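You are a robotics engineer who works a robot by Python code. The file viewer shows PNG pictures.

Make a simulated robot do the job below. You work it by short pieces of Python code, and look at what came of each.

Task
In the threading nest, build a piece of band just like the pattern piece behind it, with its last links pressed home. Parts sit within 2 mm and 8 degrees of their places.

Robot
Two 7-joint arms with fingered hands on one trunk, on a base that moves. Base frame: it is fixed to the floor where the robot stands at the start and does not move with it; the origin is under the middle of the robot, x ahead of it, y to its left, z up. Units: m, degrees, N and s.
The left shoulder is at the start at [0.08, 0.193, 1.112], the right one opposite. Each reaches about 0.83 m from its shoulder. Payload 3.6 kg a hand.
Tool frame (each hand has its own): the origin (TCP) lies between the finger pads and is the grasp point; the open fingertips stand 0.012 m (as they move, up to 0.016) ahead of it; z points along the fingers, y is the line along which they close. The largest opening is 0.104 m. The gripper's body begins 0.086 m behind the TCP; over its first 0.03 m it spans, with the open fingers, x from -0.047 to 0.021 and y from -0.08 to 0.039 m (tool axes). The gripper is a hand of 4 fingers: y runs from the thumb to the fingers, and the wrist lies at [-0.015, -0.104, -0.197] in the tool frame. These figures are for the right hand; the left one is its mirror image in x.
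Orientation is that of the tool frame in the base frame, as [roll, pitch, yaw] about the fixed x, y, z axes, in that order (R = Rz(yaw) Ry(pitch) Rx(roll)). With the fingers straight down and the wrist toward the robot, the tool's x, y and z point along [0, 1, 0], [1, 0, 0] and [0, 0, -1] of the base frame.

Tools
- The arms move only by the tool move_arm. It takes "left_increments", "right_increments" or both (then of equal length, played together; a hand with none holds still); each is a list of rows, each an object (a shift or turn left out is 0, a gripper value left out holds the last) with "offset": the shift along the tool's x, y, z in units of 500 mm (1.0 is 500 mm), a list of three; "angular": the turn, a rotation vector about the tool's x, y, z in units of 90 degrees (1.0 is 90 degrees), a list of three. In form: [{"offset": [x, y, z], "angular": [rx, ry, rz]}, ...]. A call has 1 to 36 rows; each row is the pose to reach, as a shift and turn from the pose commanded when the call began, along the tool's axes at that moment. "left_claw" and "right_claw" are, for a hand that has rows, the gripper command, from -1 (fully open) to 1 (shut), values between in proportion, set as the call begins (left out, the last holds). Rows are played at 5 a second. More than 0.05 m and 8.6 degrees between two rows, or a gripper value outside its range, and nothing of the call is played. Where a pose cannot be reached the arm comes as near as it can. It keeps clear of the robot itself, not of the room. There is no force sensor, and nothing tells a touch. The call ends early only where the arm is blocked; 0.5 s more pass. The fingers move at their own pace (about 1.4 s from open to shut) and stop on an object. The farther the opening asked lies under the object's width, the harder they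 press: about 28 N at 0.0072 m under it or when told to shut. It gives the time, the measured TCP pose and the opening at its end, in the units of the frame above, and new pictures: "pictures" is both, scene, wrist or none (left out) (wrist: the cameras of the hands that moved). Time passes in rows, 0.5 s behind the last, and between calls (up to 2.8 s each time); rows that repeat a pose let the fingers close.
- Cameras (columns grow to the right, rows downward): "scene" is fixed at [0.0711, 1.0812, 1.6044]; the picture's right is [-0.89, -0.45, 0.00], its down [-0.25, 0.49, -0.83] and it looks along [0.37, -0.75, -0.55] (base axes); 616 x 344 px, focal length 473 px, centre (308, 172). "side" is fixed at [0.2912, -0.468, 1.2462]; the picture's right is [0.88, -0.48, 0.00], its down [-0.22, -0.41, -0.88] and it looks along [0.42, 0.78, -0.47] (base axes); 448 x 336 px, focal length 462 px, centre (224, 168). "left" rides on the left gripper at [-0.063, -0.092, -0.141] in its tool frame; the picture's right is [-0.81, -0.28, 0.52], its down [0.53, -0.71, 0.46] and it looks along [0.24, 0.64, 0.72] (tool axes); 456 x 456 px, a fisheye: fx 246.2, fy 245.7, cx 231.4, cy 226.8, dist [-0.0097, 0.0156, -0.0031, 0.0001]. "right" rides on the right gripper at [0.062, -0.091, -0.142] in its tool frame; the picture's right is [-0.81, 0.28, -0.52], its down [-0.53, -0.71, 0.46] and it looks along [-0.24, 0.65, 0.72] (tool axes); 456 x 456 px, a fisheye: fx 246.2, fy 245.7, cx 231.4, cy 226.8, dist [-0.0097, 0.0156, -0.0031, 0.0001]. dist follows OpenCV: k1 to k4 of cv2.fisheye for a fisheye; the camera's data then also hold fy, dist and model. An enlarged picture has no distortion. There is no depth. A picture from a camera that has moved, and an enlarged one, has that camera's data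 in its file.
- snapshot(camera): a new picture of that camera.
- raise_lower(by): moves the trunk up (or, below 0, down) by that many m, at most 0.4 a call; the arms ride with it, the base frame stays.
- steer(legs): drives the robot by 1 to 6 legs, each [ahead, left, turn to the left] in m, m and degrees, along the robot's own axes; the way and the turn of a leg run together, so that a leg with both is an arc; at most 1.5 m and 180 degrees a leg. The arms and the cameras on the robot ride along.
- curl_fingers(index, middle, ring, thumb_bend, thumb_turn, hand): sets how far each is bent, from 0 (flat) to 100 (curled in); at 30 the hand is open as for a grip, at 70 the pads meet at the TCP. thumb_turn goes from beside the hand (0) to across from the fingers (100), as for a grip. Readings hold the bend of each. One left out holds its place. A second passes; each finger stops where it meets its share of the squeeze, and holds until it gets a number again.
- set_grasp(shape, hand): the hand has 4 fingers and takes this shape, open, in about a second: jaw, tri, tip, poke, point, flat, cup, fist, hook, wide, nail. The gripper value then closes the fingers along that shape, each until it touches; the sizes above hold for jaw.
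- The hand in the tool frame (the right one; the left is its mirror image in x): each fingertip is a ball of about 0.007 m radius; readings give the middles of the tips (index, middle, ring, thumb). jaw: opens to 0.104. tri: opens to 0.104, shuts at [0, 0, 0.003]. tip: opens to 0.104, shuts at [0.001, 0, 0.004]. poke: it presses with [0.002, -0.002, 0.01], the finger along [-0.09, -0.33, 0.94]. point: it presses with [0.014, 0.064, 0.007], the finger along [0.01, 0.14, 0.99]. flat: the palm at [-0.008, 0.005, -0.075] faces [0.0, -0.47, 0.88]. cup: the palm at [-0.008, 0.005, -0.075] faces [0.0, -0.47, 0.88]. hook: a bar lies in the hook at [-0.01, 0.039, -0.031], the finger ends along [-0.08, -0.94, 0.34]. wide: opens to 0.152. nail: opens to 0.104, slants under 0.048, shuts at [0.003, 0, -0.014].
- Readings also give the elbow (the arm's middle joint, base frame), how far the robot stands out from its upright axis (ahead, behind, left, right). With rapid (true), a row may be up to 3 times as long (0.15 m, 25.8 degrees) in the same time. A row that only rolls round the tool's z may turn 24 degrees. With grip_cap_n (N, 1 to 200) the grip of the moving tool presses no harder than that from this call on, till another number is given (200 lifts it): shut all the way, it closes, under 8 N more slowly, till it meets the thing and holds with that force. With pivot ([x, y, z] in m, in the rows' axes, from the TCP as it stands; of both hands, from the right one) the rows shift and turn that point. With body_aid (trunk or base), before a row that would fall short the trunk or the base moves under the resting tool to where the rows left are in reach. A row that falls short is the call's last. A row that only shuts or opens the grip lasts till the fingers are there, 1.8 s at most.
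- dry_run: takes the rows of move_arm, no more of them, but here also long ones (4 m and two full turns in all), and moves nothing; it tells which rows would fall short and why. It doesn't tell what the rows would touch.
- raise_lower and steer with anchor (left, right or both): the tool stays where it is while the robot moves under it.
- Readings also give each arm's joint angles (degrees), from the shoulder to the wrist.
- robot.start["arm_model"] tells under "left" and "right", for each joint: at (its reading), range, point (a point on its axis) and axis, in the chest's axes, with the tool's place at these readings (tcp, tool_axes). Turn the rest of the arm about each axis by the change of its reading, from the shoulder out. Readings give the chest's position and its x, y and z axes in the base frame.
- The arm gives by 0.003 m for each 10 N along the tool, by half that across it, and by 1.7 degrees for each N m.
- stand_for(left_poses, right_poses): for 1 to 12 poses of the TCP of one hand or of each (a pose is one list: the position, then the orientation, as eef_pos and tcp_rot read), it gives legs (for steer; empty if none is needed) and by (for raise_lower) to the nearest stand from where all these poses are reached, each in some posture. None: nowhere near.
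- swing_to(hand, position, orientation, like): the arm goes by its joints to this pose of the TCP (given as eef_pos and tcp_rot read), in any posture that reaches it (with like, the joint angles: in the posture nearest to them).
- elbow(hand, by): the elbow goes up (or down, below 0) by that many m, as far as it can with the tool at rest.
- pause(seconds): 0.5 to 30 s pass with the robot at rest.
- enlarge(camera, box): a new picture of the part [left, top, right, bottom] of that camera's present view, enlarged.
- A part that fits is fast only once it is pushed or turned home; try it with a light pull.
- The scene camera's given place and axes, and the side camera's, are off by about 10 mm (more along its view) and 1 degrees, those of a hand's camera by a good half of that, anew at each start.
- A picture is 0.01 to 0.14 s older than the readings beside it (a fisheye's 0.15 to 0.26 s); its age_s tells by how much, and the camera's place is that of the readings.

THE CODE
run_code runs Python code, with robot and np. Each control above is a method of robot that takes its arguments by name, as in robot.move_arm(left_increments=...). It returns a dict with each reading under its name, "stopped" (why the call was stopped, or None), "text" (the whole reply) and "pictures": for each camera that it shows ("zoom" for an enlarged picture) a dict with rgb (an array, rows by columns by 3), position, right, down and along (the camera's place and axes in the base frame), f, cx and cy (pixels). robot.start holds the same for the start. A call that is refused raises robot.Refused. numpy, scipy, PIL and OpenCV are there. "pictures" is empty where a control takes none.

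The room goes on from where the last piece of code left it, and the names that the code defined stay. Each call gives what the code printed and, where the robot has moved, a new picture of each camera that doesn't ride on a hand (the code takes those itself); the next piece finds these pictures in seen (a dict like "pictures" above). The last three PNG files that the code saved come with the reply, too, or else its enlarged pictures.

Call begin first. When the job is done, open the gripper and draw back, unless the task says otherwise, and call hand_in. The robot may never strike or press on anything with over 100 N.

Request:
begin()

```text
The code runs in /workdir/runs/start0.
time_s: 0.0
left_eef_pos: [0.4385, 0.4166, 1.0962]
left_tcp_rot: [-179.9, 0.1, 90.0]
left_gripper_width: 0.1037
left_shape: jaw
left_bend: [30.0, 30.0, 30.0, 30.0, 97.0]
left_fingertips: [[-0.006, 0.0575, 0.0034], [0.0109, 0.0585, 0.0042], [0.0277, 0.0599, 0.0004], [0.0004, -0.0587, 0.0023]]
left_joint angles: [49.0, 91.6, 17.2, 109.7, 90.5, -86.9, 20.2]
left_elbow: [0.1006, 0.5035, 1.1386]
right_eef_pos: [0.3543, 0.0303, 1.1]
right_tcp_rot: [180.0, 0.0, 89.9]
right_gripper_width: 0.1035
right_shape: jaw
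right_bend: [30.0, 30.0, 30.0, 30.0, 97.0]
right_fingertips: [[0.006, 0.0582, 0.0039], [-0.0113, 0.059, 0.0044], [-0.0286, 0.0591, 0.0], [0.0, -0.0589, 0.0021]]
right_joint angles: [142.6, 13.8, -66.2, 125.7, -92.0, 115.2, -71.9]
right_elbow: [0.3638, -0.2416, 1.2323]
trunk travel left (down, up): [-0.344, 0.192]
robot x, y, heading: [-0.0008, -0.002, 0.2]
stands out: [0.515, 0.275, 0.565, 0.314]
chest position: [0.0624, -0.0004, 1.1236]
chest axes: [[0.8486, 0.0, -0.5291], [0.0, 1.0, 0.0], [0.5291, 0.0, 0.8486]]
at 0 s; pictures: scene, side
```

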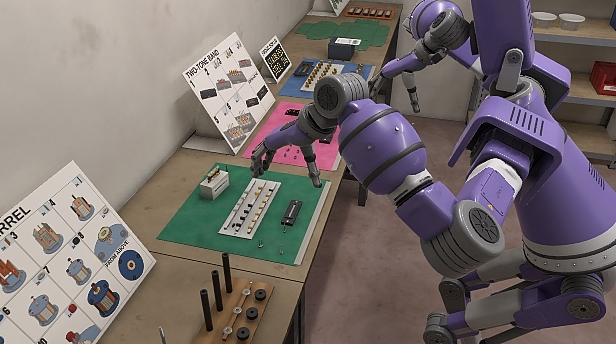

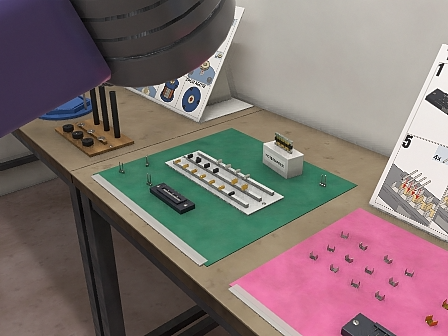

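```python
import json
from PIL import Image
def save(p,name):
    Image.fromarray(np.asarray(p['rgb']).astype(np.uint8)).save(name)
print(robot.start.keys())
print(robot.start['arm_model'])
r=robot.enlarge(camera='side',box=[130,120,330,250]); save(r['pictures']['zoom'],'a.png'); print({k:v for k,v in r['pictures']['zoom'].items() if k!='rgb'}, r['pictures']['zoom']['rgb'].shape)
r=robot.enlarge(camera='scene',box=[170,20,300,160]); save(r['pictures']['zoom'],'b.png')
r=robot.enlarge(camera='scene',box=[180,150,330,270]); save(r['pictures']['zoom'],'c.png')
```

```text
dict_keys(['stopped', 'text', 'time_s', 'left_eef_pos', 'left_tcp_rot', 'left_gripper_width', 'left_shape', 'left_bend', 'left_fingertips', 'left_joint angles', 'left_elbow', 'right_eef_pos', 'right_tcp_rot', 'right_gripper_width', 'right_shape', 'right_bend', 'right_fingertips', 'right_joint angles', 'right_elbow', 'trunk travel left (down, up)', 'robot x, y, heading', 'stands out', 'chest position', 'chest axes', 'pictures', 'arm_model'])
{'left': {'at': [48.98, 91.65, 17.18, 109.65, 90.53, -86.86, 20.18], 'range': [[-66.0, 170.0], [-23.0, 147.0], [-147.0, 147.0], [2.0, 144.0], [-164.0, 164.0], [-115.0, 115.0], [-172.0, 172.0]], 'point': [[0.02, 0.1246, 0.0], [0.02, 0.1926, 0.0], [0.018, 0.2862, 0.0018], [0.025, 0.5042, 0.0326], [0.0641, 0.4999, 0.1208], [0.1401, 0.4325, 0.2883], [0.1914, 0.4325, 0.2685]], 'axis': [[0.0, -1.0, 0.0], [0.6563, 0.0, 0.7545], [0.0217, -0.9996, -0.0189], [0.9144, 0.0275, -0.4039], [-0.388, 0.3442, -0.855], [-0.124, -0.9387, -0.3217], [-0.9332, 0.0001, 0.3594]], 'slides': [False, False, False, False, False, False, False], 'tcp': [0.3331, 0.4174, 0.1761], 'tool_axes': [[0.0, 1.0, -0.0002], [0.8487, 0.0001, 0.5289], [0.5289, -0.0002, -0.8487]]}, 'right': {'at': [142.64, 13.82,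 -66.16, 125.66, -91.97, 115.16, -71.91], 'range': [[-66.0, 170.0], [-23.0, 147.0], [-147.0, 147.0], [2.0, 144.0], [-164.0, 164.0], [-115.0, 115.0], [-172.0, 172.0]], 'point': [[0.02, -0.1246, 0.0], [0.02, -0.1926, 0.0], [0.0752, -0.215, 0.0722], [0.1984, -0.2412, 0.253], [0.1633, -0.1524, 0.2683], [0.066, 0.0162, 0.2469], [0.1174, 0.0161, 0.2271]], 'axis': [[0.0, -1.0, 0.0], [0.7948, 0.0, -0.6069], [0.5893, -0.2388, 0.7718], [-0.7856, -0.3925, 0.4783], [-0.4969, 0.8609, -0.1095], [-0.3416, -0.31, -0.8872], [0.9333, -0.0009, -0.3591]], 'slides': [False, False, False, False, False, False, False], 'tcp': [0.259, 0.031, 0.1348], 'tool_axes': [[0.001, 1.0, 0.0001], [0.8484, -0.0009, 0.5293], [0.5293, -0.0005, -0.8484]]}}
{'position': array([ 0.2912, -0.468 ,  1.2462]), 'right': array([ 0.8783, -0.478 ,  0.    ]), 'down': array([-0.2248, -0.4131, -0.8825]), 'along': array([ 0.4219,  0.7751, -0.4703]), 'f': 1033.9, 'cx': 210.6, 'cy': 129.9, 'age_s': 0.033} (336, 448, 3)
at 0 s; pictures: a.png, b.png, c.png
```

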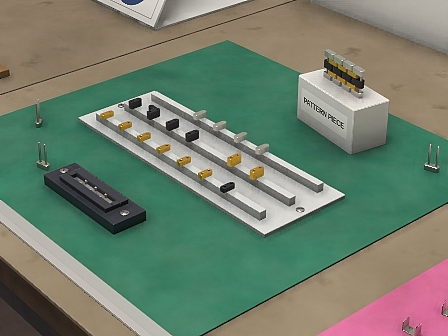

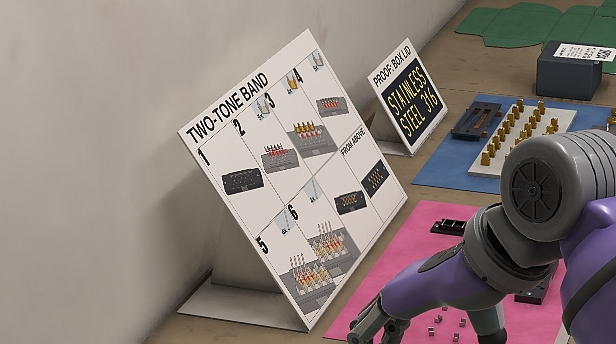

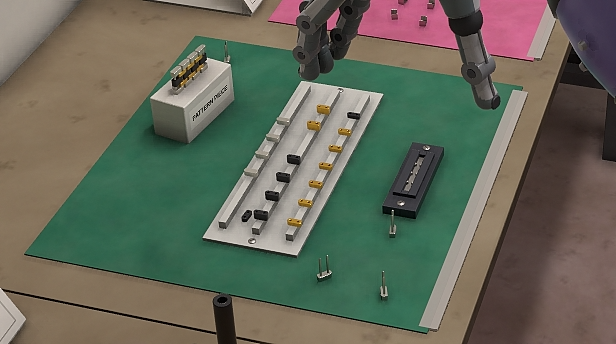

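```python
def zoom(cam,box,name,scale=2):
    r=robot.enlarge(camera=cam,box=box); p=r['pictures']['zoom']
    im=Image.fromarray(np.asarray(p['rgb']).astype(np.uint8))
    if scale!=1: im=im.resize((int(im.width*scale),int(im.height*scale)),Image.LANCZOS)
    im.save(name); return p
p1=zoom('side',[255,125,315,170],'a.png')
p2=zoom('side',[135,170,205,222],'b.png')
p3=zoom('side',[160,140,290,220],'c.png')
```

```text
at 0 s; pictures: a.png, b.png, c.png
```

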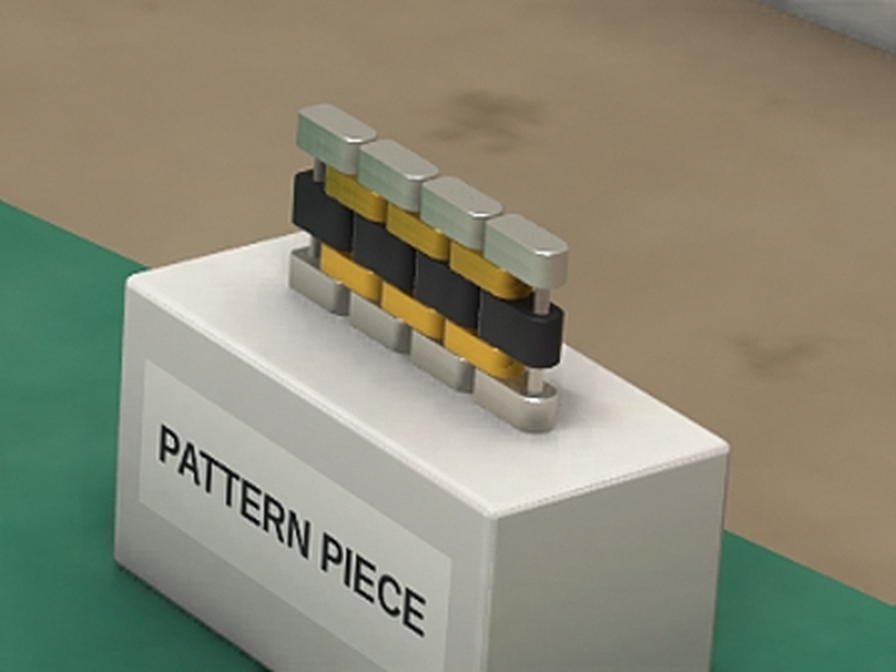

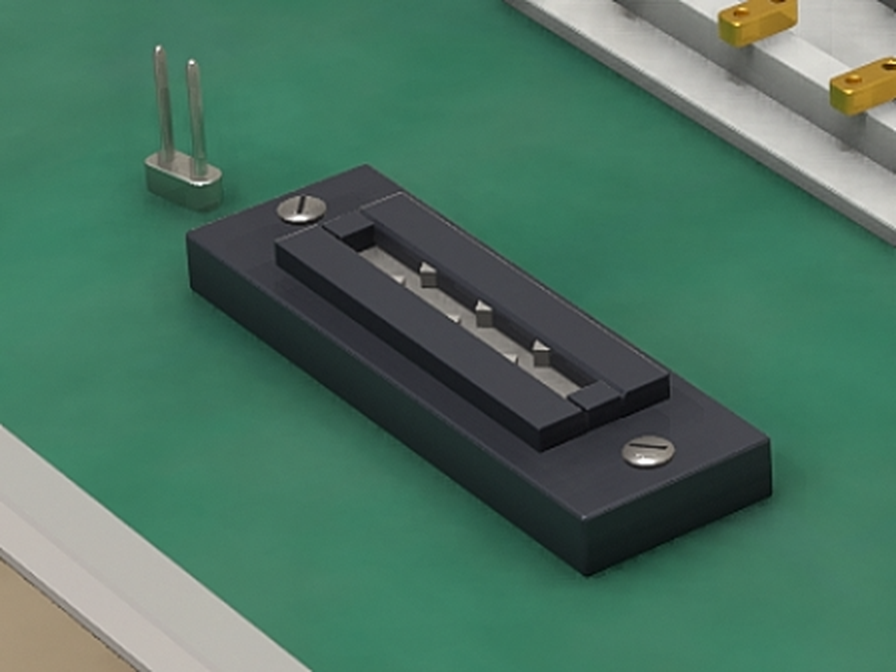

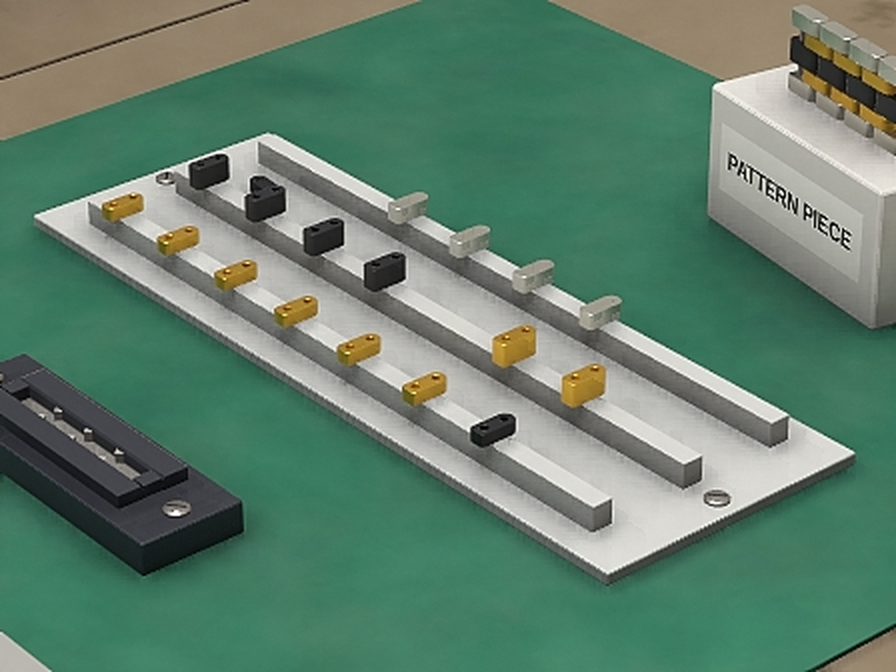

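```python
p4=zoom('scene',[190,155,250,200],'a.png')
p5=zoom('scene',[250,190,330,260],'b.png')
r=robot.snapshot(camera='left'); p=r['pictures']['left']; print({k:v for k,v in p.items() if k!='rgb'})
Image.fromarray(p['rgb']).resize((912,912),Image.LANCZOS).save('c.png')
```

```text
{'position': array([0.3473, 0.3519, 1.2369]), 'right': array([-0.274 , -0.8104, -0.5178]), 'down': array([-0.7123,  0.5328, -0.4568]), 'along': array([ 0.6461,  0.2437, -0.7233]), 'f': 246.2, 'cx': 231.4, 'cy': 226.8, 'fy': 245.7, 'dist': array([-0.0097,  0.0156, -0.0031,  0.0001]), 'model': 'fisheye', 'age_s': 0.205}
at 0 s; pictures: a.png, b.png, c.png
```

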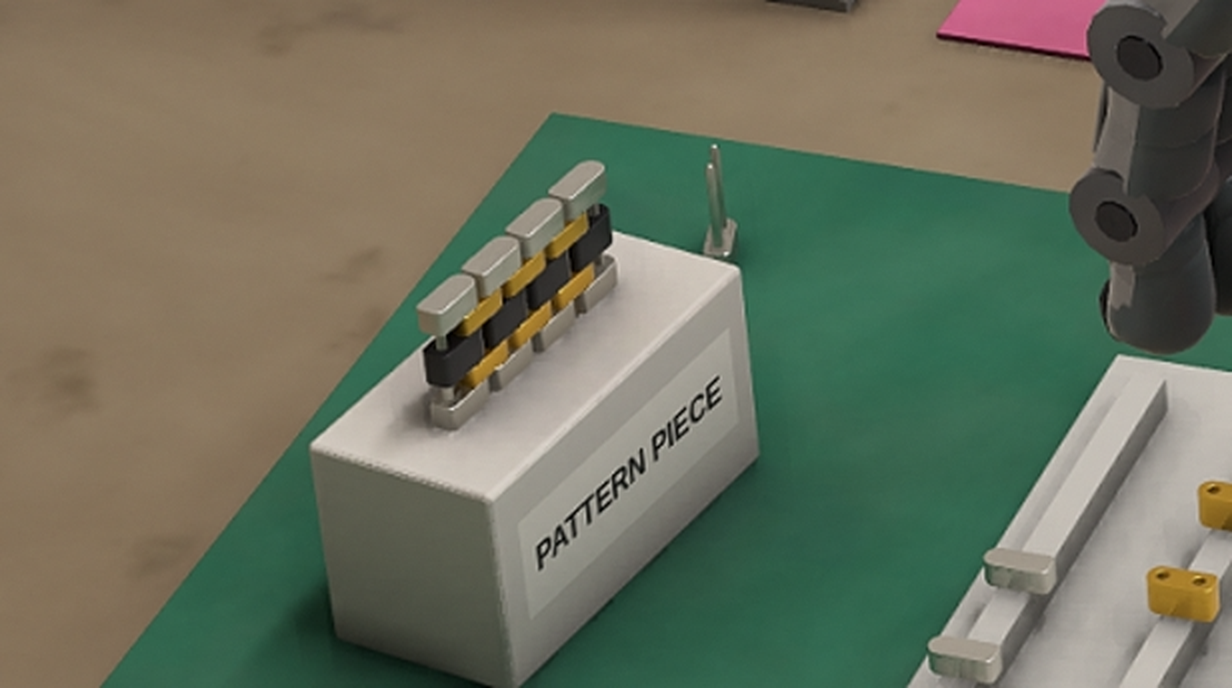

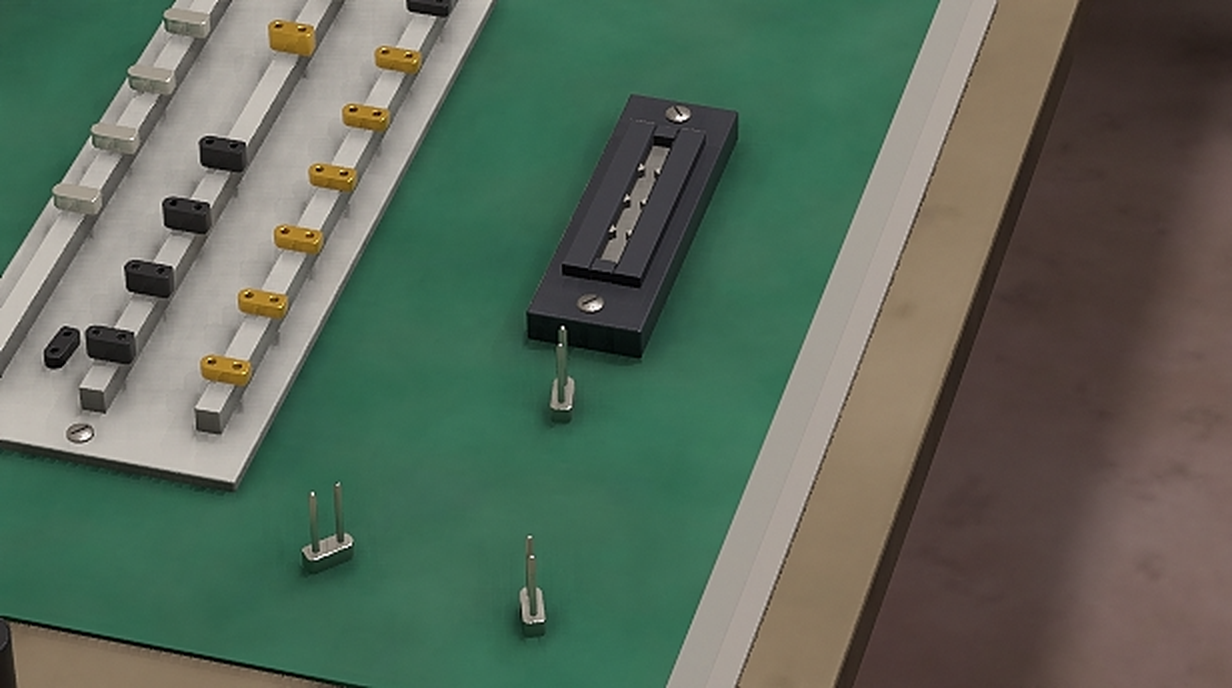

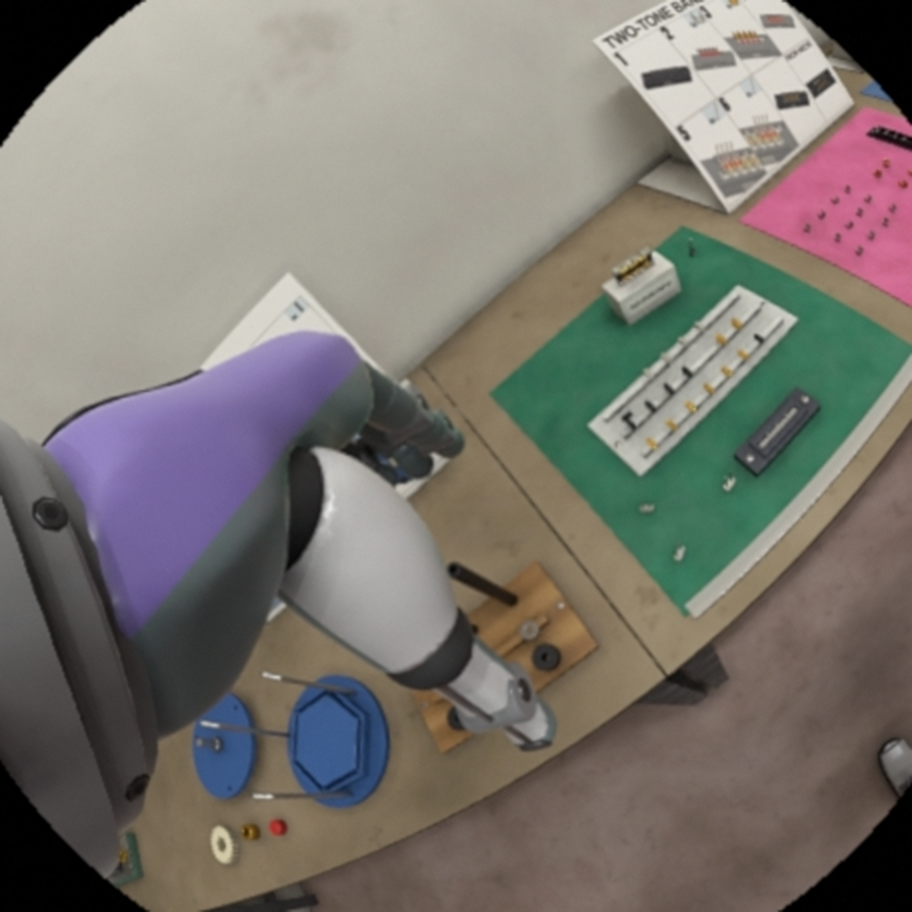

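```python
import datetime, cv2, pickle
from scipy.spatial.transform import Rotation as Rot
from scipy.optimize import least_squares
np.set_printoptions(precision=4,suppress=True,linewidth=160)
def ray(p,u,v):
    x=(u-p['cx'])/p['f']; y=(v-p['cy'])/p.get('fy',p['f'])
    if p.get('model')=='fisheye':
        rd=np.hypot(x,y); th=rd; k=p['dist']
        for _ in range(10): th=rd/(1+k[0]*th**2+k[1]*th**4+k[2]*th**6+k[3]*th**8)
        d=np.sin(th)*(x*p['right']+y*p['down'])/max(rd,1e-9)+np.cos(th)*p['along']
    else: d=x*p['right']+y*p['down']+p['along']
    return np.array(p['position'],float),d/np.linalg.norm(d)
def tri(rays):
    A=np.zeros((3,3));b=np.zeros(3)
    for o,d in rays:
        M=np.eye(3)-np.outer(d,d);A+=M;b+=M@o
    X=np.linalg.solve(A,b)
    return X,[np.linalg.norm(np.cross(X-o,d)) for o,d in rays]
for p in (p1,p2,p3,p4,p5): print({k:v for k,v in p.items() if k!='rgb'},p['rgb'].shape)
def R2(p,u,v): return ray(p,u/2,v/2)
print('screw R',tri([R2(p2,648,451),R2(p5,678,113)]))
print('screw L',tri([R2(p2,301,208),R2(p5,590,302)]))
print('pin',tri([R2(p2,159,46),R2(p5,561,343)]))
print('pin',tri([R2(p2,192,60),R2(p5,563,326)]))
print('pinbase',tri([R2(p2,184,186),R2(p5,562,405)]))
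print('gold1',tri([R2(p3,123,201),R2(p5,225,364)]))
print('gold6',tri([R2(p3,425,382),R2(p5,397,53)]))
print('cap1',tri([R2(p3,407,202),R2(p5,76,192)]))
print('patt',tri([R2(p1,335,118),R2(p4,447,292)]),tri([R2(p1,526,232),R2(p4,578,178)]))
print(robot.start['text'])
```

```text
{'position': array([ 0.2912, -0.468 ,  1.2462]), 'right': array([ 0.8783, -0.478 ,  0.    ]), 'down': array([-0.2248, -0.4131, -0.8825]), 'along': array([ 0.4219,  0.7751, -0.4703]), 'f': 3446.4, 'cx': -231.5, 'cy': 321.1, 'age_s': 0.033} (336, 448, 3)
{'position': array([ 0.2912, -0.468 ,  1.2462]), 'right': array([ 0.8783, -0.478 ,  0.    ]), 'down': array([-0.2248, -0.4131, -0.8825]), 'along': array([ 0.4219,  0.7751, -0.4703]), 'f': 2954.1, 'cx': 569.6, 'cy': -11.2, 'age_s': 0.033} (336, 448, 3)
{'position': array([ 0.2912, -0.468 ,  1.2462]), 'right': array([ 0.8783, -0.478 ,  0.    ]), 'down': array([-0.2248, -0.4131, -0.8825]), 'along': array([ 0.4219,  0.7751, -0.4703]), 'f': 1590.7, 'cx': 220.6, 'cy': 126.6, 'age_s': 0.033} (336, 448, 3)
{'position': array([0.0711, 1.0812, 1.6044]), 'right': array([-0.8935, -0.4491,  0.    ]), 'down': array([-0.2478,  0.493 , -0.834 ]), 'along': array([ 0.3745, -0.7451, -0.5518]), 'f': 3612.5, 'cx': 980.7, 'cy': 130.0, 'age_s': 0.036} (344, 616, 3)
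{'position': array([0.0711, 1.0812, 1.6044]), 'right': array([-0.8935, -0.4491,  0.    ]), 'down': array([-0.2478,  0.493 , -0.834 ]), 'along': array([ 0.3745, -0.7451, -0.5518]), 'f': 2322.3, 'cx': 396.5, 'cy': -88.5, 'age_s': 0.036} (344, 616, 3)
screw R (array([0.5635, 0.1631, 0.8127]), [np.float64(0.006152035956507022), np.float64(0.006152035956506953)])
screw L (array([0.5458, 0.247 , 0.8128]), [np.float64(0.005895846984624053), np.float64(0.005895846984623831)])
pin (array([0.5366, 0.2792, 0.8265]), [np.float64(0.005538837709655719), np.float64(0.005538837709655569)])
pin (array([0.5394, 0.273 , 0.8264]), [np.float64(0.00557392693297169), np.float64(0.0055739269329716625)])
pinbase (array([0.538 , 0.277 , 0.8032]), [np.float64(0.005717321712313815), np.float64(0.0057173217123137506)])
gold1 (array([0.6156, 0.3175, 0.8179]), [np.float64(0.005629305718505607), np.float64(0.005629305718505665)])
gold6 (array([0.6445, 0.1811, 0.8182]), [np.float64(0.006204250640043484), np.float64(0.0062042506400434546)])
cap1 (array([0.6896, 0.2762, 0.8187]), [np.float64(0.0062018213331091355), np.float64(0.006201821333109048)])
patt (array([0.8002, 0.2335, 0.8738]), [np.float64(0.005830408806177527), np.float64(0.0058304088061776095)]) (array([0.8017, 0.1914, 0.8736]), [np.float64(0.005929536847754656), np.float64(0.0059295368477544075)])
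time_s: 0.0
left_eef_pos: [0.4385, 0.4166, 1.0962]
left_tcp_rot: [-179.9, 0.1, 90.0]
left_gripper_width: 0.1037
left_shape: jaw
left_bend: [30.0, 30.0, 30.0, 30.0, 97.0]
left_fingertips: [[-0.006, 0.0575, 0.0034], [0.0109, 0.0585, 0.0042], [0.0277, 0.0599, 0.0004], [0.0004, -0.0587, 0.0023]]
left_joint angles: [49.0, 91.6, 17.2, 109.7, 90.5, -86.9, 20.2]
left_elbow: [0.1006, 0.5035, 1.1386]
right_eef_pos: [0.3543, 0.0303, 1.1]
right_tcp_rot: [180.0, 0.0, 89.9]
right_gripper_width: 0.1035
right_shape: jaw
right_bend: [30.0, 30.0, 30.0, 30.0, 97.0]
right_fingertips: [[0.006, 0.0582, 0.0039], [-0.0113, 0.059, 0.0044], [-0.0286, 0.0591, 0.0], [0.0, -0.0589, 0.0021]]
right_joint angles: [142.6, 13.8, -66.2, 125.7, -92.0, 115.2, -71.9]
right_elbow: [0.3638, -0.2416, 1.2323]
trunk travel left (down, up): [-0.344, 0.192]
robot x, y, heading: [-0.0008, -0.002, 0.2]
stands out: [0.515, 0.275, 0.565, 0.314]
chest position: [0.0624, -0.0004, 1.1236]
chest axes: [[0.8486, 0.0, -0.5291], [0.0, 1.0, 0.0], [0.5291, 0.0, 0.8486]]
at 0 s; pictures: none, as the robot has not moved
```

```python
def show(r,h='left'):
    print(r['stopped'], {k:r[k] for k in r if k.startswith(h) and 'elbow' not in k})
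r=robot.set_grasp(shape='nail',hand='left'); show(r)
row=[{"offset":[0,0,0]}]
for c in (0.0,0.4,0.7,0.8,0.9,1.0):
    r=robot.move_arm(left_increments=row*6,left_claw=c); print(c,r['left_eef_pos'],r['left_tcp_rot'],r['left_gripper_width'],r['left_fingertips'],r['left_bend'])
r=robot.move_arm(left_increments=row*6,left_claw=0.8);print(r['text'])
p=zoom('scene',[235,110,335,190],'a.png')
r=robot.snapshot(camera='left'); p=r['pictures']['left']
Image.fromarray(p['rgb']).resize((912,912),Image.LANCZOS).save('c.png')
```

```text
None {'left_eef_pos': [0.4385, 0.4166, 1.0963], 'left_tcp_rot': [-179.9, 0.1, 90.0], 'left_gripper_width': 0.103, 'left_shape': 'nail', 'left_bend': [31.0, 90.0, 93.0, 30.0, 97.0], 'left_fingertips': [[-0.0009, 0.0566, 0.0034], [0.0085, -0.003, -0.0427], [0.0252, -0.0072, -0.0515], [0.0004, -0.0587, 0.0023]], 'left_joint angles': [49.0, 91.6, 17.2, 109.7, 90.5, -86.9, 20.2]}
0.0 [0.4385, 0.4166, 1.0962] [-179.9, 0.1, 90.0] 0.0528 [[0.0006, 0.0327, -0.0101], [0.0088, -0.0027, -0.0468], [0.0252, -0.0071, -0.0552], [0.0006, -0.0346, -0.0124]] [57.0, 93.0, 95.0, 38.0, 100.0]
0.4 [0.4385, 0.4166, 1.0962] [-179.9, 0.1, 90.0] 0.0315 [[-0.0022, 0.0233, -0.0137], [0.0085, -0.005, -0.047], [0.024, -0.0071, -0.0544], [-0.0017, -0.0228, -0.0148]] [70.0, 93.0, 95.0, 50.0, 100.0]
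0.7 [0.4385, 0.4166, 1.0962] [-179.9, 0.1, 90.0] 0.0156 [[-0.0028, 0.0153, -0.0134], [0.009, -0.0044, -0.0472], [0.0238, -0.0067, -0.0562], [-0.0039, -0.0156, -0.0154]] [73.0, 93.0, 95.0, 50.0, 100.0]
0.8 [0.4385, 0.4166, 1.0962] [-179.9, 0.1, 90.0] 0.01 [[-0.0035, 0.0118, -0.0138], [0.0095, -0.0041, -0.0472], [0.0251, -0.0071, -0.0554], [-0.0029, -0.0131, -0.0151]] [74.0, 93.0, 95.0, 50.0, 100.0]
0.9 [0.4385, 0.4166, 1.0962] [-179.9, 0.1, 90.0] 0.006 [[-0.0034, 0.0096, -0.0143], [0.0095, -0.0041, -0.0472], [0.0254, -0.0068, -0.0558], [-0.0016, -0.0103, -0.0151]] [74.0, 93.0, 95.0, 50.0, 100.0]
1.0 [0.4385, 0.4166, 1.0962] [-179.9, 0.1, 90.0] 0.0 [[-0.0038, 0.0044, -0.0142], [0.0075, -0.0027, -0.0577], [0.0248, -0.0048, -0.0651], [-0.002, -0.0046, -0.0152]] [76.0, 100.0, 100.0, 53.0, 100.0]
time_s: 14.8
left_eef_pos: [0.4385, 0.4166, 1.0962]
left_tcp_rot: [-179.9, 0.1, 90.0]
left_gripper_width: 0.0106
left_shape: nail
left_bend: [74.0, 93.0, 95.0, 50.0, 100.0]
left_fingertips: [[-0.003, 0.0118, -0.0141], [0.0076, -0.0031, -0.0471], [0.0254, -0.0065, -0.0555], [-0.0032, -0.013, -0.015]]
left_joint angles: [49.0, 91.6, 17.2, 109.7, 90.5, -86.9, 20.2]
left_elbow: [0.1006, 0.5035, 1.1386]
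right_eef_pos: [0.3543, 0.0303, 1.1]
right_tcp_rot: [180.0, 0.0, 89.9]
right_gripper_width: 0.1035
right_shape: jaw
right_bend: [30.0, 30.0, 30.0, 30.0, 97.0]
right_fingertips: [[0.006, 0.0582, 0.0039], [-0.0113, 0.059, 0.0044], [-0.0286, 0.0591, 0.0], [0.0, -0.0589, 0.0021]]
right_joint angles: [142.6, 13.8, -66.2, 125.7, -92.0, 115.2, -71.9]
right_elbow: [0.3638, -0.2416, 1.2323]
left joints allow a turn about the tool's z of: [120.0, -160.0]
trunk travel left (down, up): [-0.344, 0.192]
robot x, y, heading: [-0.0008, -0.002, 0.2]
stands out: [0.495, 0.275, 0.565, 0.314]
chest position: [0.0624, -0.0004, 1.1236]
chest axes: [[0.8486, 0.0, -0.5291], [0.0, 1.0, 0.0], [0.5291, 0.0, 0.8486]]
at 15 s; pictures: scene, side, a.png, c.png
```

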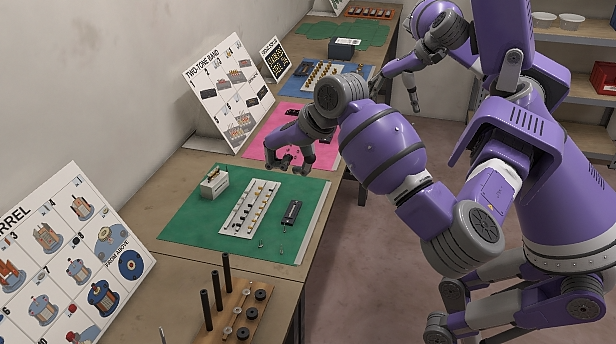

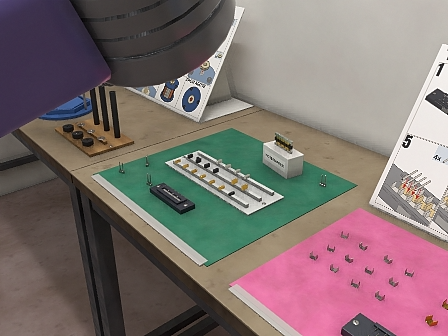

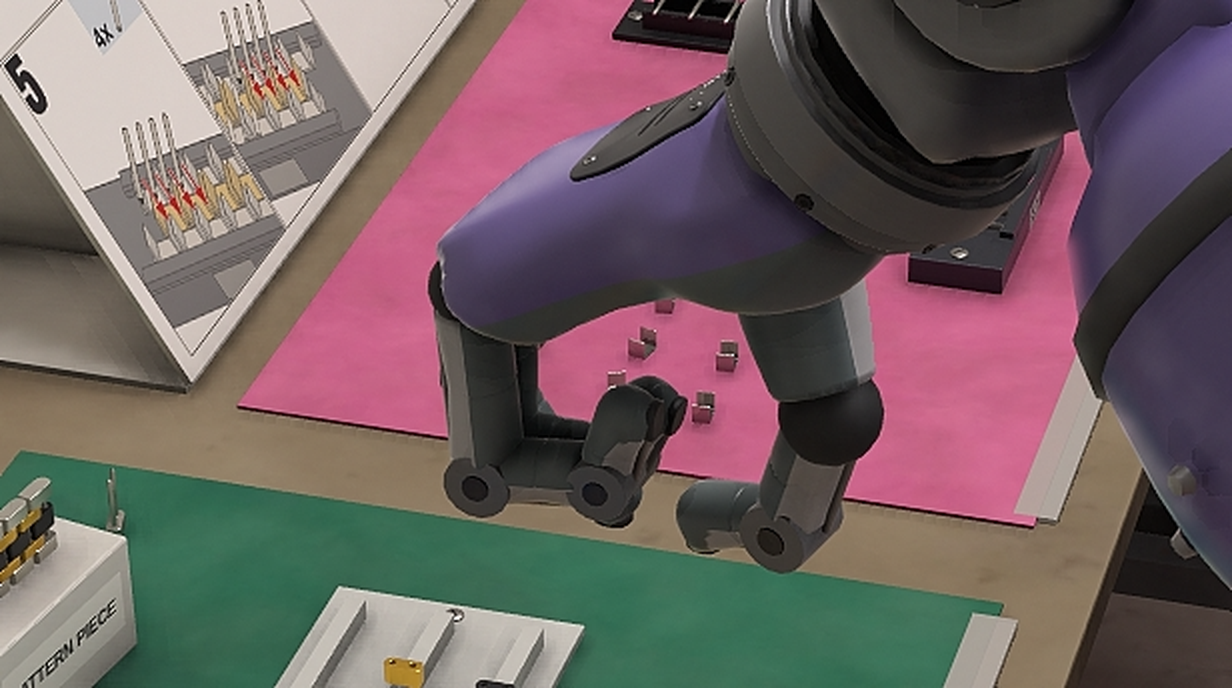

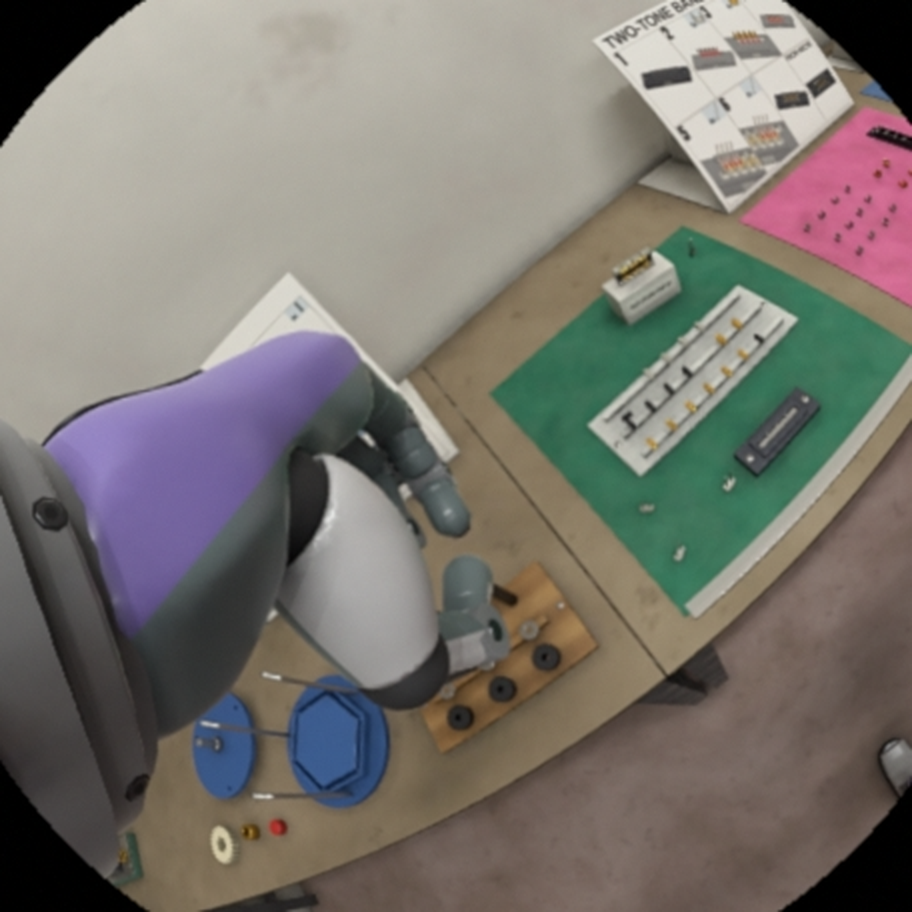

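```python
S=seen['scene']; D=seen['side']
print('far pin',tri([ray(D,323,185),R2(p4,720,240)]))
print('pinA',tri([ray(D,147,165),R2(p5,327,552)]))
print('pinB',tri([ray(D,122,171),R2(p5,532,612)]))
print('mat corners',tri([ray(D,92,176),ray(S,296,266)]),tri([ray(D,205,266),ray(S,329,181)]),tri([ray(D,357,185),ray(S,215,163)]))
AM=robot.start['arm_model']
def fk(h,q):
    m=AM[h]; T=np.eye(4); pts=[]
    for i in range(7):
        a=np.array(m['axis'][i]);a=a/np.linalg.norm(a);p=np.array(m['point'][i])
        R=Rot.from_rotvec(a*np.radians(q[i]-m['at'][i])).as_matrix()
        Ti=np.eye(4);Ti[:3,:3]=R;Ti[:3,3]=p-R@p
        pts.append(T[:3,:3]@p+T[:3,3]); T=T@Ti
    return T[:3,:3]@np.array(m['tcp'])+T[:3,3], T[:3,:3]@np.array(m['tool_axes']).T, pts
def chest(r): return np.array(r['chest position']),np.array(r['chest axes']).T
def eul(a): return Rot.from_euler('xyz',a,degrees=True).as_matrix()
def ik(h,pos,R,cp,cR,q0=None,n=1,seed=0):
    m=AM[h]; lo,hi=np.array(m['range']).T; rng=np.random.default_rng(seed); out=[]
    pl=cR.T@(np.array(pos)-cp); Rl=cR.T@R
    for k in range(n):
        qs=np.clip(q0,lo+1,hi-1) if (q0 is not None and k==0) else rng.uniform(lo+5,hi-5)
        def f(q):
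            p,Rq,_=fk(h,q)
            return np.r_[(p-pl)*1000,Rot.from_matrix(Rq.T@Rl).as_rotvec()*200,0.3*((q-(lo+hi)/2)/((hi-lo)/2))**3]
        s=least_squares(f,qs,bounds=(lo,hi),max_nfev=60)
        out.append((np.linalg.norm(s.fun[:6]),np.min(np.minimum(s.x-lo,hi-s.x)),s.x))
    return out
cp,cR=chest(robot.start)
print(cp+cR@fk('left',robot.start['left_joint angles'])[0])
targets={'nest':([.555,.205,.815],102),'nestup':([.555,.205,.9],102),'g1':([.6156,.3175,.8],12),'g6':([.6445,.181,.8],12),'cap1':([.69,.276,.8],12),'cap4':([.707,.195,.8],12),'far':([.83,.09,.8],65),'pinB':([.52,.35,.8],120)}
for b in ([0,0,0],[.1,.03,12],[.14,.05,12],[.12,0,12]):
    Rb=eul([0,0,b[2]]); c2=Rb@cp+[b[0],b[1],0]; R2_=Rb@cR
    print(b)
    for k,(p,y) in targets.items():
        e,mg,q=ik('left',p,eul([180,0,y]),c2,R2_,q0=robot.start['left_joint angles'])[0]
        print('  ',k,round(e,1),round(mg),q.round())
```

```text
far pin (array([0.8301, 0.1147, 0.8054]), [np.float64(0.007117974026113884), np.float64(0.007117974026113769)])
pinA (array([0.5621, 0.3543, 0.8041]), [np.float64(0.006379356140060941), np.float64(0.006379356140060771)])
pinB (array([0.5064, 0.35  , 0.8051]), [np.float64(0.0049626925643285955), np.float64(0.004962692564328316)])
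mat corners (array([0.4528, 0.3706, 0.7994]), [np.float64(0.0076876198480659375), np.float64(0.00768761984806594)]) (array([0.5294, 0.0157, 0.8003]), [np.float64(0.00801038995931489), np.float64(0.008010389959314844)]) (array([0.8935, 0.0894, 0.8007]), [np.float64(0.006989824945570565), np.float64(0.006989824945570444)])
[0.4382 0.4168 1.0968]
[0, 0, 0]
   nest 0.0 32 [ 89.  52. -68. 112.  36. -79.  70.]
   nestup 0.0 28 [102.  53. -68. 115.  47. -87.  69.]
   g1 0.0 32 [100.  38. -58.  36. 102. -83. -88.]
   g6 0.0 39 [ 99.  28. -57.  44.  95. -76. -72.]
   cap1 27.0 9 [107.  21. -52.  11.  93. -79. -96.]
   cap4 25.4 9 [109.  15. -69.  11. 107. -73. -90.]
   far 53.9 9 [107.   0. -56.  11.  66. -37. -21.]
   pinB 0.0 31 [ 53.  56. -24. 113.  28. -84.  61.]
[0.1, 0.03, 12]
   nest 0.0 19 [ 94.  40. -79. 125.  31. -89.  80.]
   nestup 0.0 16 [119.  42. -90. 128.  50. -88.  88.]
   g1 0.0 39 [ 93.  41. -61.  72. 101. -76. -69.]
   g6 0.0 44 [ 94.  26. -63.  74.  91. -71. -53.]
   cap1 0.0 36 [100.  22. -61.  45.  98. -79. -76.]
   cap4 0.0 37 [101.  14. -63.  44.  95. -75. -69.]
   far 13.7 8 [109. -15. -82.  11.  85. -41. -15.]
   pinB 0.0 16 [ 84.  62. -71. 128.  30. -84.  84.]
[0.14, 0.05, 12]
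   nest 0.0 11 [ 87.  38. -76. 133.  27. -98.  82.]
   nestup 0.0 8 [116.  40. -87. 136.  49. -96.  94.]
   g1 0.0 42 [ 88.  47. -59.  87.  99. -73. -61.]
   g6 0.0 45 [ 90.  30. -62.  87.  87. -70. -44.]
   cap1 0.0 39 [ 94.  30. -60.  67.  95. -76. -64.]
   cap4 0.0 44 [ 97.  22. -65.  65.  93. -71. -57.]
   far 0.0 19 [105.  -4. -75.  39.  63. -49.   6.]
   pinB 0.0 7 [ 65.  60. -54. 137.  24. -93.  81.]
[0.12, 0, 12]
   nest 0.0 14 [ 90.  47. -76. 130.  31. -88.  78.]
   nestup 0.0 11 [101.  47. -70. 133.  45. -96.  77.]
   g1 0.0 39 [ 92.  46. -62.  74. 104. -76. -71.]
   g6 0.0 42 [ 91.  32. -60.  79.  91. -73. -54.]
   cap1 0.0 35 [ 98.  28. -60.  51.  99. -80. -76.]
   cap4 0.0 40 [ 99.  21. -63.  53.  96. -75. -68.]
   far 0.0 17 [106.  -6. -71.  25.  71. -48. -10.]
   pinB 0.0 14 [ 66.  65. -51. 130.  29. -82.  76.]
at 15 s; pictures: none, as the robot has not moved
```

```python
r=robot.steer(legs=[[0,0,12],[0.108,-0.02,0]]); print(r['text'])
```

```text
time_s: 17.3
left_eef_pos: [0.45, 0.5039, 1.0962]
left_tcp_rot: [180.0, 0.0, 102.1]
left_gripper_width: 0.0106
left_shape: nail
left_bend: [74.0, 93.0, 95.0, 50.0, 100.0]
left_fingertips: [[-0.003, 0.0132, -0.0133], [0.0076, -0.0031, -0.0471], [0.0254, -0.0065, -0.0555], [-0.0032, -0.013, -0.015]]
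left_joint angles: [49.0, 91.7, 17.2, 109.7, 90.5, -86.9, 20.2]
left_elbow: [0.1038, 0.5196, 1.1397]
right_eef_pos: [0.4484, 0.1074, 1.1012]
right_tcp_rot: [-180.0, 0.0, 102.0]
right_gripper_width: 0.1037
right_shape: jaw
right_bend: [30.0, 30.0, 30.0, 30.0, 97.0]
right_fingertips: [[0.006, 0.0582, 0.0039], [-0.0113, 0.059, 0.0044], [-0.0286, 0.0591, 0.0], [0.0, -0.0589, 0.0021]]
right_joint angles: [142.6, 13.8, -66.2, 125.7, -92.0, 115.2, -71.9]
right_elbow: [0.5191, -0.1582, 1.234]
trunk travel left (down, up): [-0.344, 0.192]
robot x, y, heading: [0.1117, 0.0075, 12.2]
stands out: [0.495, 0.275, 0.565, 0.314]
chest position: [0.1707, 0.0176, 1.1224]
chest axes: [[0.8299, 0.1782, -0.5287], [-0.2099, 0.9777, -0.0001], [0.5169, 0.111, 0.8488]]
at 17 s; pictures: scene, side
```

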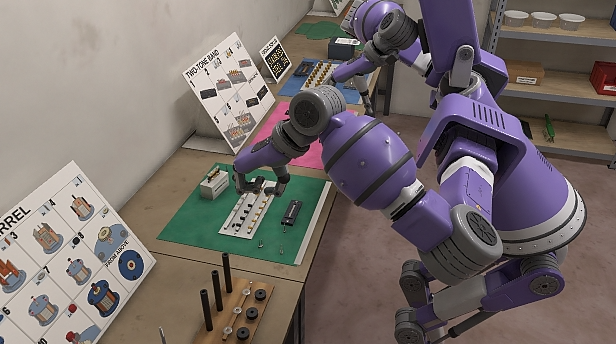

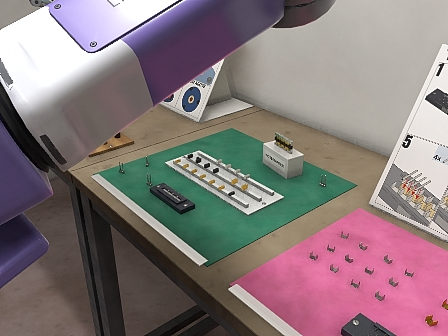

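```python
LAST=r
CMD={h:[np.array(r[h+'_eef_pos']),eul(r[h+'_tcp_rot'])] for h in('left','right')}
def meas(h,r=None):
    r=r or LAST
    return np.array(r[h+'_eef_pos']),eul(r[h+'_tcp_rot'])
def resync(h): CMD[h]=list(meas(h))
def mkrows(h,way,step=0.04,astep=7.5,hold=0):
    p0,R0=CMD[h]; rows=[]; pa,Ra=p0,R0
    for w in way:
        pb=np.array(w[0],float); Rb=Ra if w[1] is None else w[1]
        st=w[2] if len(w)>2 else step
        rv=Rot.from_matrix(Ra.T@Rb).as_rotvec()
        n=max(1,int(np.ceil(np.linalg.norm(pb-pa)/st-1e-9)),int(np.ceil(np.degrees(np.linalg.norm(rv))/astep)))
        for i in range(1,n+1):
            rows.append((pa+(pb-pa)*i/n, Ra@Rot.from_rotvec(rv*i/n).as_matrix()))
        pa,Ra=pb,Rb
    return rows+[rows[-1]]*hold
def enc(h,rows):
    p0,R0=CMD[h]
    return [{"offset":(R0.T@(p-p0)/0.5).tolist(),"angular":(Rot.from_matrix(R0.T@R).as_rotvec()/(np.pi/2)).tolist()} for p,R in rows]
def path(h,way,step=0.04,astep=7.5,hold=1,claw=None,cap=None,**kw):
    global LAST
    rows=mkrows(h,way,step,astep,hold)
    while rows:
        ch,rows=rows[:20],rows[20:]
        a={h+'_increments':enc(h,ch)}
        if claw is not None: a[h+'_claw']=claw
        if cap is not None: a['grip_cap_n']=cap
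        LAST=robot.move_arm(**a,**kw)
        CMD[h]=[ch[-1][0].copy(),ch[-1][1].copy()]
        if LAST['stopped']:
            print('STOPPED',LAST['stopped']); resync(h); raise RuntimeError('stopped')
    return LAST
def goto(h,p,R=None,**kw): return path(h,[(p,R)],**kw)
def err(h):
    p,R=meas(h); return ((p-CMD[h][0])*1000).round(2), np.degrees(Rot.from_matrix(R@CMD[h][1].T).as_rotvec()).round(2)
def down(yaw): return eul([180,0,yaw])
TH=np.radians(12); U=np.array([np.cos(TH),np.sin(TH),0]); V=np.array([-np.sin(TH),np.cos(TH),0]); Z=np.array([0,0,1.])
N0=np.array([.555,.205,.81])
cp,cR=chest(LAST)
camR=np.array([.062,-.091,-.142])
box=np.array([[x,y,z] for x in(-.047,.028) for y in(-.052,.041) for z in(-.129,-.012)])
res=[]
rng=np.random.default_rng(0)
C=N0+0.19*(-V*np.cos(.26)-U*np.sin(.26)); C[2]=0.885; T=N0+[0,0,.025]; dw=(T-C)/np.linalg.norm(T-C)
for dt in ([.3,.3,.9],[.2,.55,.8],[.1,.1,1.],[.15,.75,.65]):
    dt=np.array(dt)/np.linalg.norm(dt)
    R0=Rot.align_vectors([dw],[dt])[0].as_matrix()
    for roll in range(0,360,20):
        R=Rot.from_rotvec(dw*np.radians(roll)).as_matrix()@R0
        p=C-R@camR; B=p+box@R.T; w=p+R@[-.015,-.104,-.197]
        if B[:,2].min()<0.825 or w[2]<0.875: continue
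        s=ik('right',p,R,cp,cR,q0=LAST['right_joint angles'],n=4); s=[x for x in s if x[0]<1]
        if not s: continue
        e,mg,q=max(s,key=lambda x:x[1]); el=cp+cR@fk('right',q)[2][3]
        res.append((p,R,q))
        print(len(res)-1,dt.round(2),roll,'mg',round(mg),q.round(),'minz',B[:,2].min().round(3),'vmax',((B-N0)@V).max().round(3),'w',w.round(3),'el',el.round(2),'x',R[:,0].round(2))
```

```text
0 [0.3 0.3 0.9] 40 mg 23 [ 72.  44. -65. 121. -60.  36.  -5.] minz 0.853 vmax -0.007 w [ 0.508 -0.046  0.948] el [ 0.43 -0.32  0.93] x [ 0.51  0.06 -0.86]
1 [0.3 0.3 0.9] 60 mg 22 [ 125.   40. -125.  118.   46.   32.  -77.] minz 0.897 vmax -0.005 w [ 0.526 -0.044  0.957] el [ 0.51 -0.29  1.11] x [ 0.2   0.04 -0.98]
2 [0.3 0.3 0.9] 80 mg 29 [  47.   12.  -20.  115.   99.  -65. -138.] minz 0.924 vmax -0.005 w [ 0.545 -0.045  0.959] el [ 0.34 -0.2   0.82] x [-0.13  0.06 -0.99]
3 [0.3 0.3 0.9] 100 mg 26 [ 122.   41. -121.  110.   62.   39.  -49.] minz 0.915 vmax -0.009 w [ 0.565 -0.047  0.955] el [ 0.51 -0.29  1.1 ] x [-0.45  0.1  -0.89]
4 [0.3 0.3 0.9] 120 mg 24 [ 122.   39. -123.  106.   72.   42.  -38.] minz 0.899 vmax -0.019 w [ 0.581 -0.05   0.945] el [ 0.52 -0.29  1.1 ] x [-0.7   0.17 -0.69]
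5 [0.3 0.3 0.9] 140 mg 31 [ 115.   41. -116.  102.   76.   37.  -24.] minz 0.877 vmax -0.031 w [ 0.592 -0.055  0.929] el [ 0.51 -0.29  1.07] x [-0.87  0.25 -0.42]
6 [0.3 0.3 0.9] 160 mg 45 [ 98.  43. -95.  99.  71.  23.  -8.] minz 0.853 vmax -0.045 w [ 0.598 -0.06   0.911] el [ 0.49 -0.31  1.01] x [-0.94  0.33 -0.11]
7 [0.2  0.55 0.81] 40 mg 21 [ 71.  43. -68. 123. -82.  19.   5.] minz 0.839 vmax 0.014 w [ 0.485 -0.038  0.937] el [ 0.43 -0.32  0.93] x [ 0.64 -0.03 -0.77]
8 [0.2  0.55 0.81] 60 mg 22 [ 106.   44. -104.  122.   72.   10. -115.] minz 0.877 vmax 0.014 w [ 0.501 -0.034  0.954] el [ 0.5  -0.31  1.04] x [ 0.34 -0.06 -0.94]
9 [0.2  0.55 0.81] 80 mg 25 [105.  44. -99. 119.  70.   9. -92.] minz 0.909 vmax 0.007 w [ 0.522 -0.032  0.965] el [ 0.49 -0.31  1.04] x [ 0.01 -0.05 -1.  ]
10 [0.2  0.55 0.81] 100 mg 29 [106.  44. -99. 115.  73.  10. -73.] minz 0.895 vmax -0.002 w [ 0.545 -0.032  0.968] el [ 0.5  -0.31  1.04] x [-0.33 -0.02 -0.94]
11 [0.2  0.55 0.81] 120 mg 34 [ 112.   42. -106.  110.   79.   14.  -56.] minz 0.873 vmax -0.009 w [ 0.568 -0.035  0.963] el [ 0.51 -0.3   1.06] x [-0.62  0.03 -0.78]
12 [0.2  0.55 0.81] 140 mg 40 [104.  43. -96. 104.  61.   8. -22.] minz 0.849 vmax -0.018 w [ 0.588 -0.039  0.951] el [ 0.5  -0.3   1.03] x [-0.84  0.11 -0.53]
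13 [0.2  0.55 0.81] 160 mg 45 [ 105.   41. -101.   99.   63.    9.   -3.] minz 0.826 vmax -0.028 w [ 0.602 -0.044  0.933] el [ 0.5  -0.3   1.03] x [-0.95  0.2  -0.23]
14 [0.1  0.1  0.99] 60 mg 26 [ 77.  41. -65. 118. -67.  48.  18.] minz 0.852 vmax -0.004 w [ 0.525 -0.027  0.968] el [ 0.45 -0.31  0.94] x [ 0.35 -0.16 -0.92]
15 [0.1  0.1  0.99] 80 mg 22 [ 127.   37. -125.  113.   24.   35.  -39.] minz 0.894 vmax -0.001 w [ 0.55  -0.028  0.97 ] el [ 0.52 -0.27  1.12] x [ 0.01 -0.16 -0.99]
16 [0.1  0.1  0.99] 100 mg 29 [ 121.   39. -118.  108.   29.   41.  -24.] minz 0.903 vmax -0.005 w [ 0.573 -0.031  0.964] el [ 0.52 -0.28  1.1 ] x [-0.33 -0.13 -0.93]
17 [0.1  0.1  0.99] 120 mg 41 [ 108.   41. -101.  103.   24.   41.   -3.] minz 0.903 vmax -0.011 w [ 0.594 -0.036  0.95 ] el [ 0.51 -0.3   1.04] x [-0.63 -0.07 -0.77]
18 [0.1  0.1  0.99] 140 mg 46 [ 105.   40. -100.   98.   35.   42.    5.] minz 0.897 vmax -0.018 w [ 0.607 -0.042  0.93 ] el [ 0.5  -0.29  1.03] x [-0.86  0.01 -0.52]
19 [0.1  0.1  0.99] 160 mg 29 [ 114.   36. -118.   94.   63.   51.    3.] minz 0.885 vmax -0.03 w [ 0.613 -0.048  0.907] el [ 0.52 -0.27  1.06] x [-0.97  0.1  -0.21]
20 [0.1  0.1  0.99] 180 mg 44 [ 101.   39. -103.   92.   61.   41.   17.] minz 0.86 vmax -0.044 w [ 0.611 -0.054  0.883] el [ 0.5  -0.29  1.01] x [-0.97  0.19  0.13]
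21 [0.15 0.75 0.65] 40 mg 5 [  53.   34.  -50.  123.   74.  -20. -167.] minz 0.841 vmax 0.02 w [ 0.471 -0.029  0.925] el [ 0.37 -0.29  0.86] x [ 0.69 -0.07 -0.72]
22 [0.15 0.75 0.65] 60 mg 14 [ 117.   38. -120.  123.  116.   32. -158.] minz 0.872 vmax 0.015 w [ 0.484 -0.024  0.947] el [ 0.52 -0.28  1.08] x [ 0.41 -0.1  -0.91]
23 [0.15 0.75 0.65] 80 mg 23 [  41.    2.  -18.  121. -122.   58.   46.] minz 0.9 vmax 0.005 w [ 0.505 -0.021  0.964] el [ 0.3  -0.15  0.81] x [ 0.08 -0.11 -0.99]
24 [0.15 0.75 0.65] 100 mg 27 [ 123.   38. -119.  117.  132.   26. -126.] minz 0.886 vmax -0.009 w [ 0.53  -0.02   0.973] el [ 0.52 -0.28  1.1 ] x [-0.27 -0.08 -0.96]
25 [0.15 0.75 0.65] 120 mg 32 [ 86.  40. -73. 112.  42. -19. -36.] minz 0.857 vmax -0.018 w [ 0.557 -0.021  0.973] el [ 0.47 -0.3   0.97] x [-0.57 -0.03 -0.82]
26 [0.15 0.75 0.65] 140 mg 38 [ 96.  41. -85. 106.  50. -14. -18.] minz 0.828 vmax -0.026 w [ 0.582 -0.025  0.964] el [ 0.49 -0.3   1.  ] x [-0.81  0.04 -0.58]
at 17 s; pictures: none, as the robot has not moved
```

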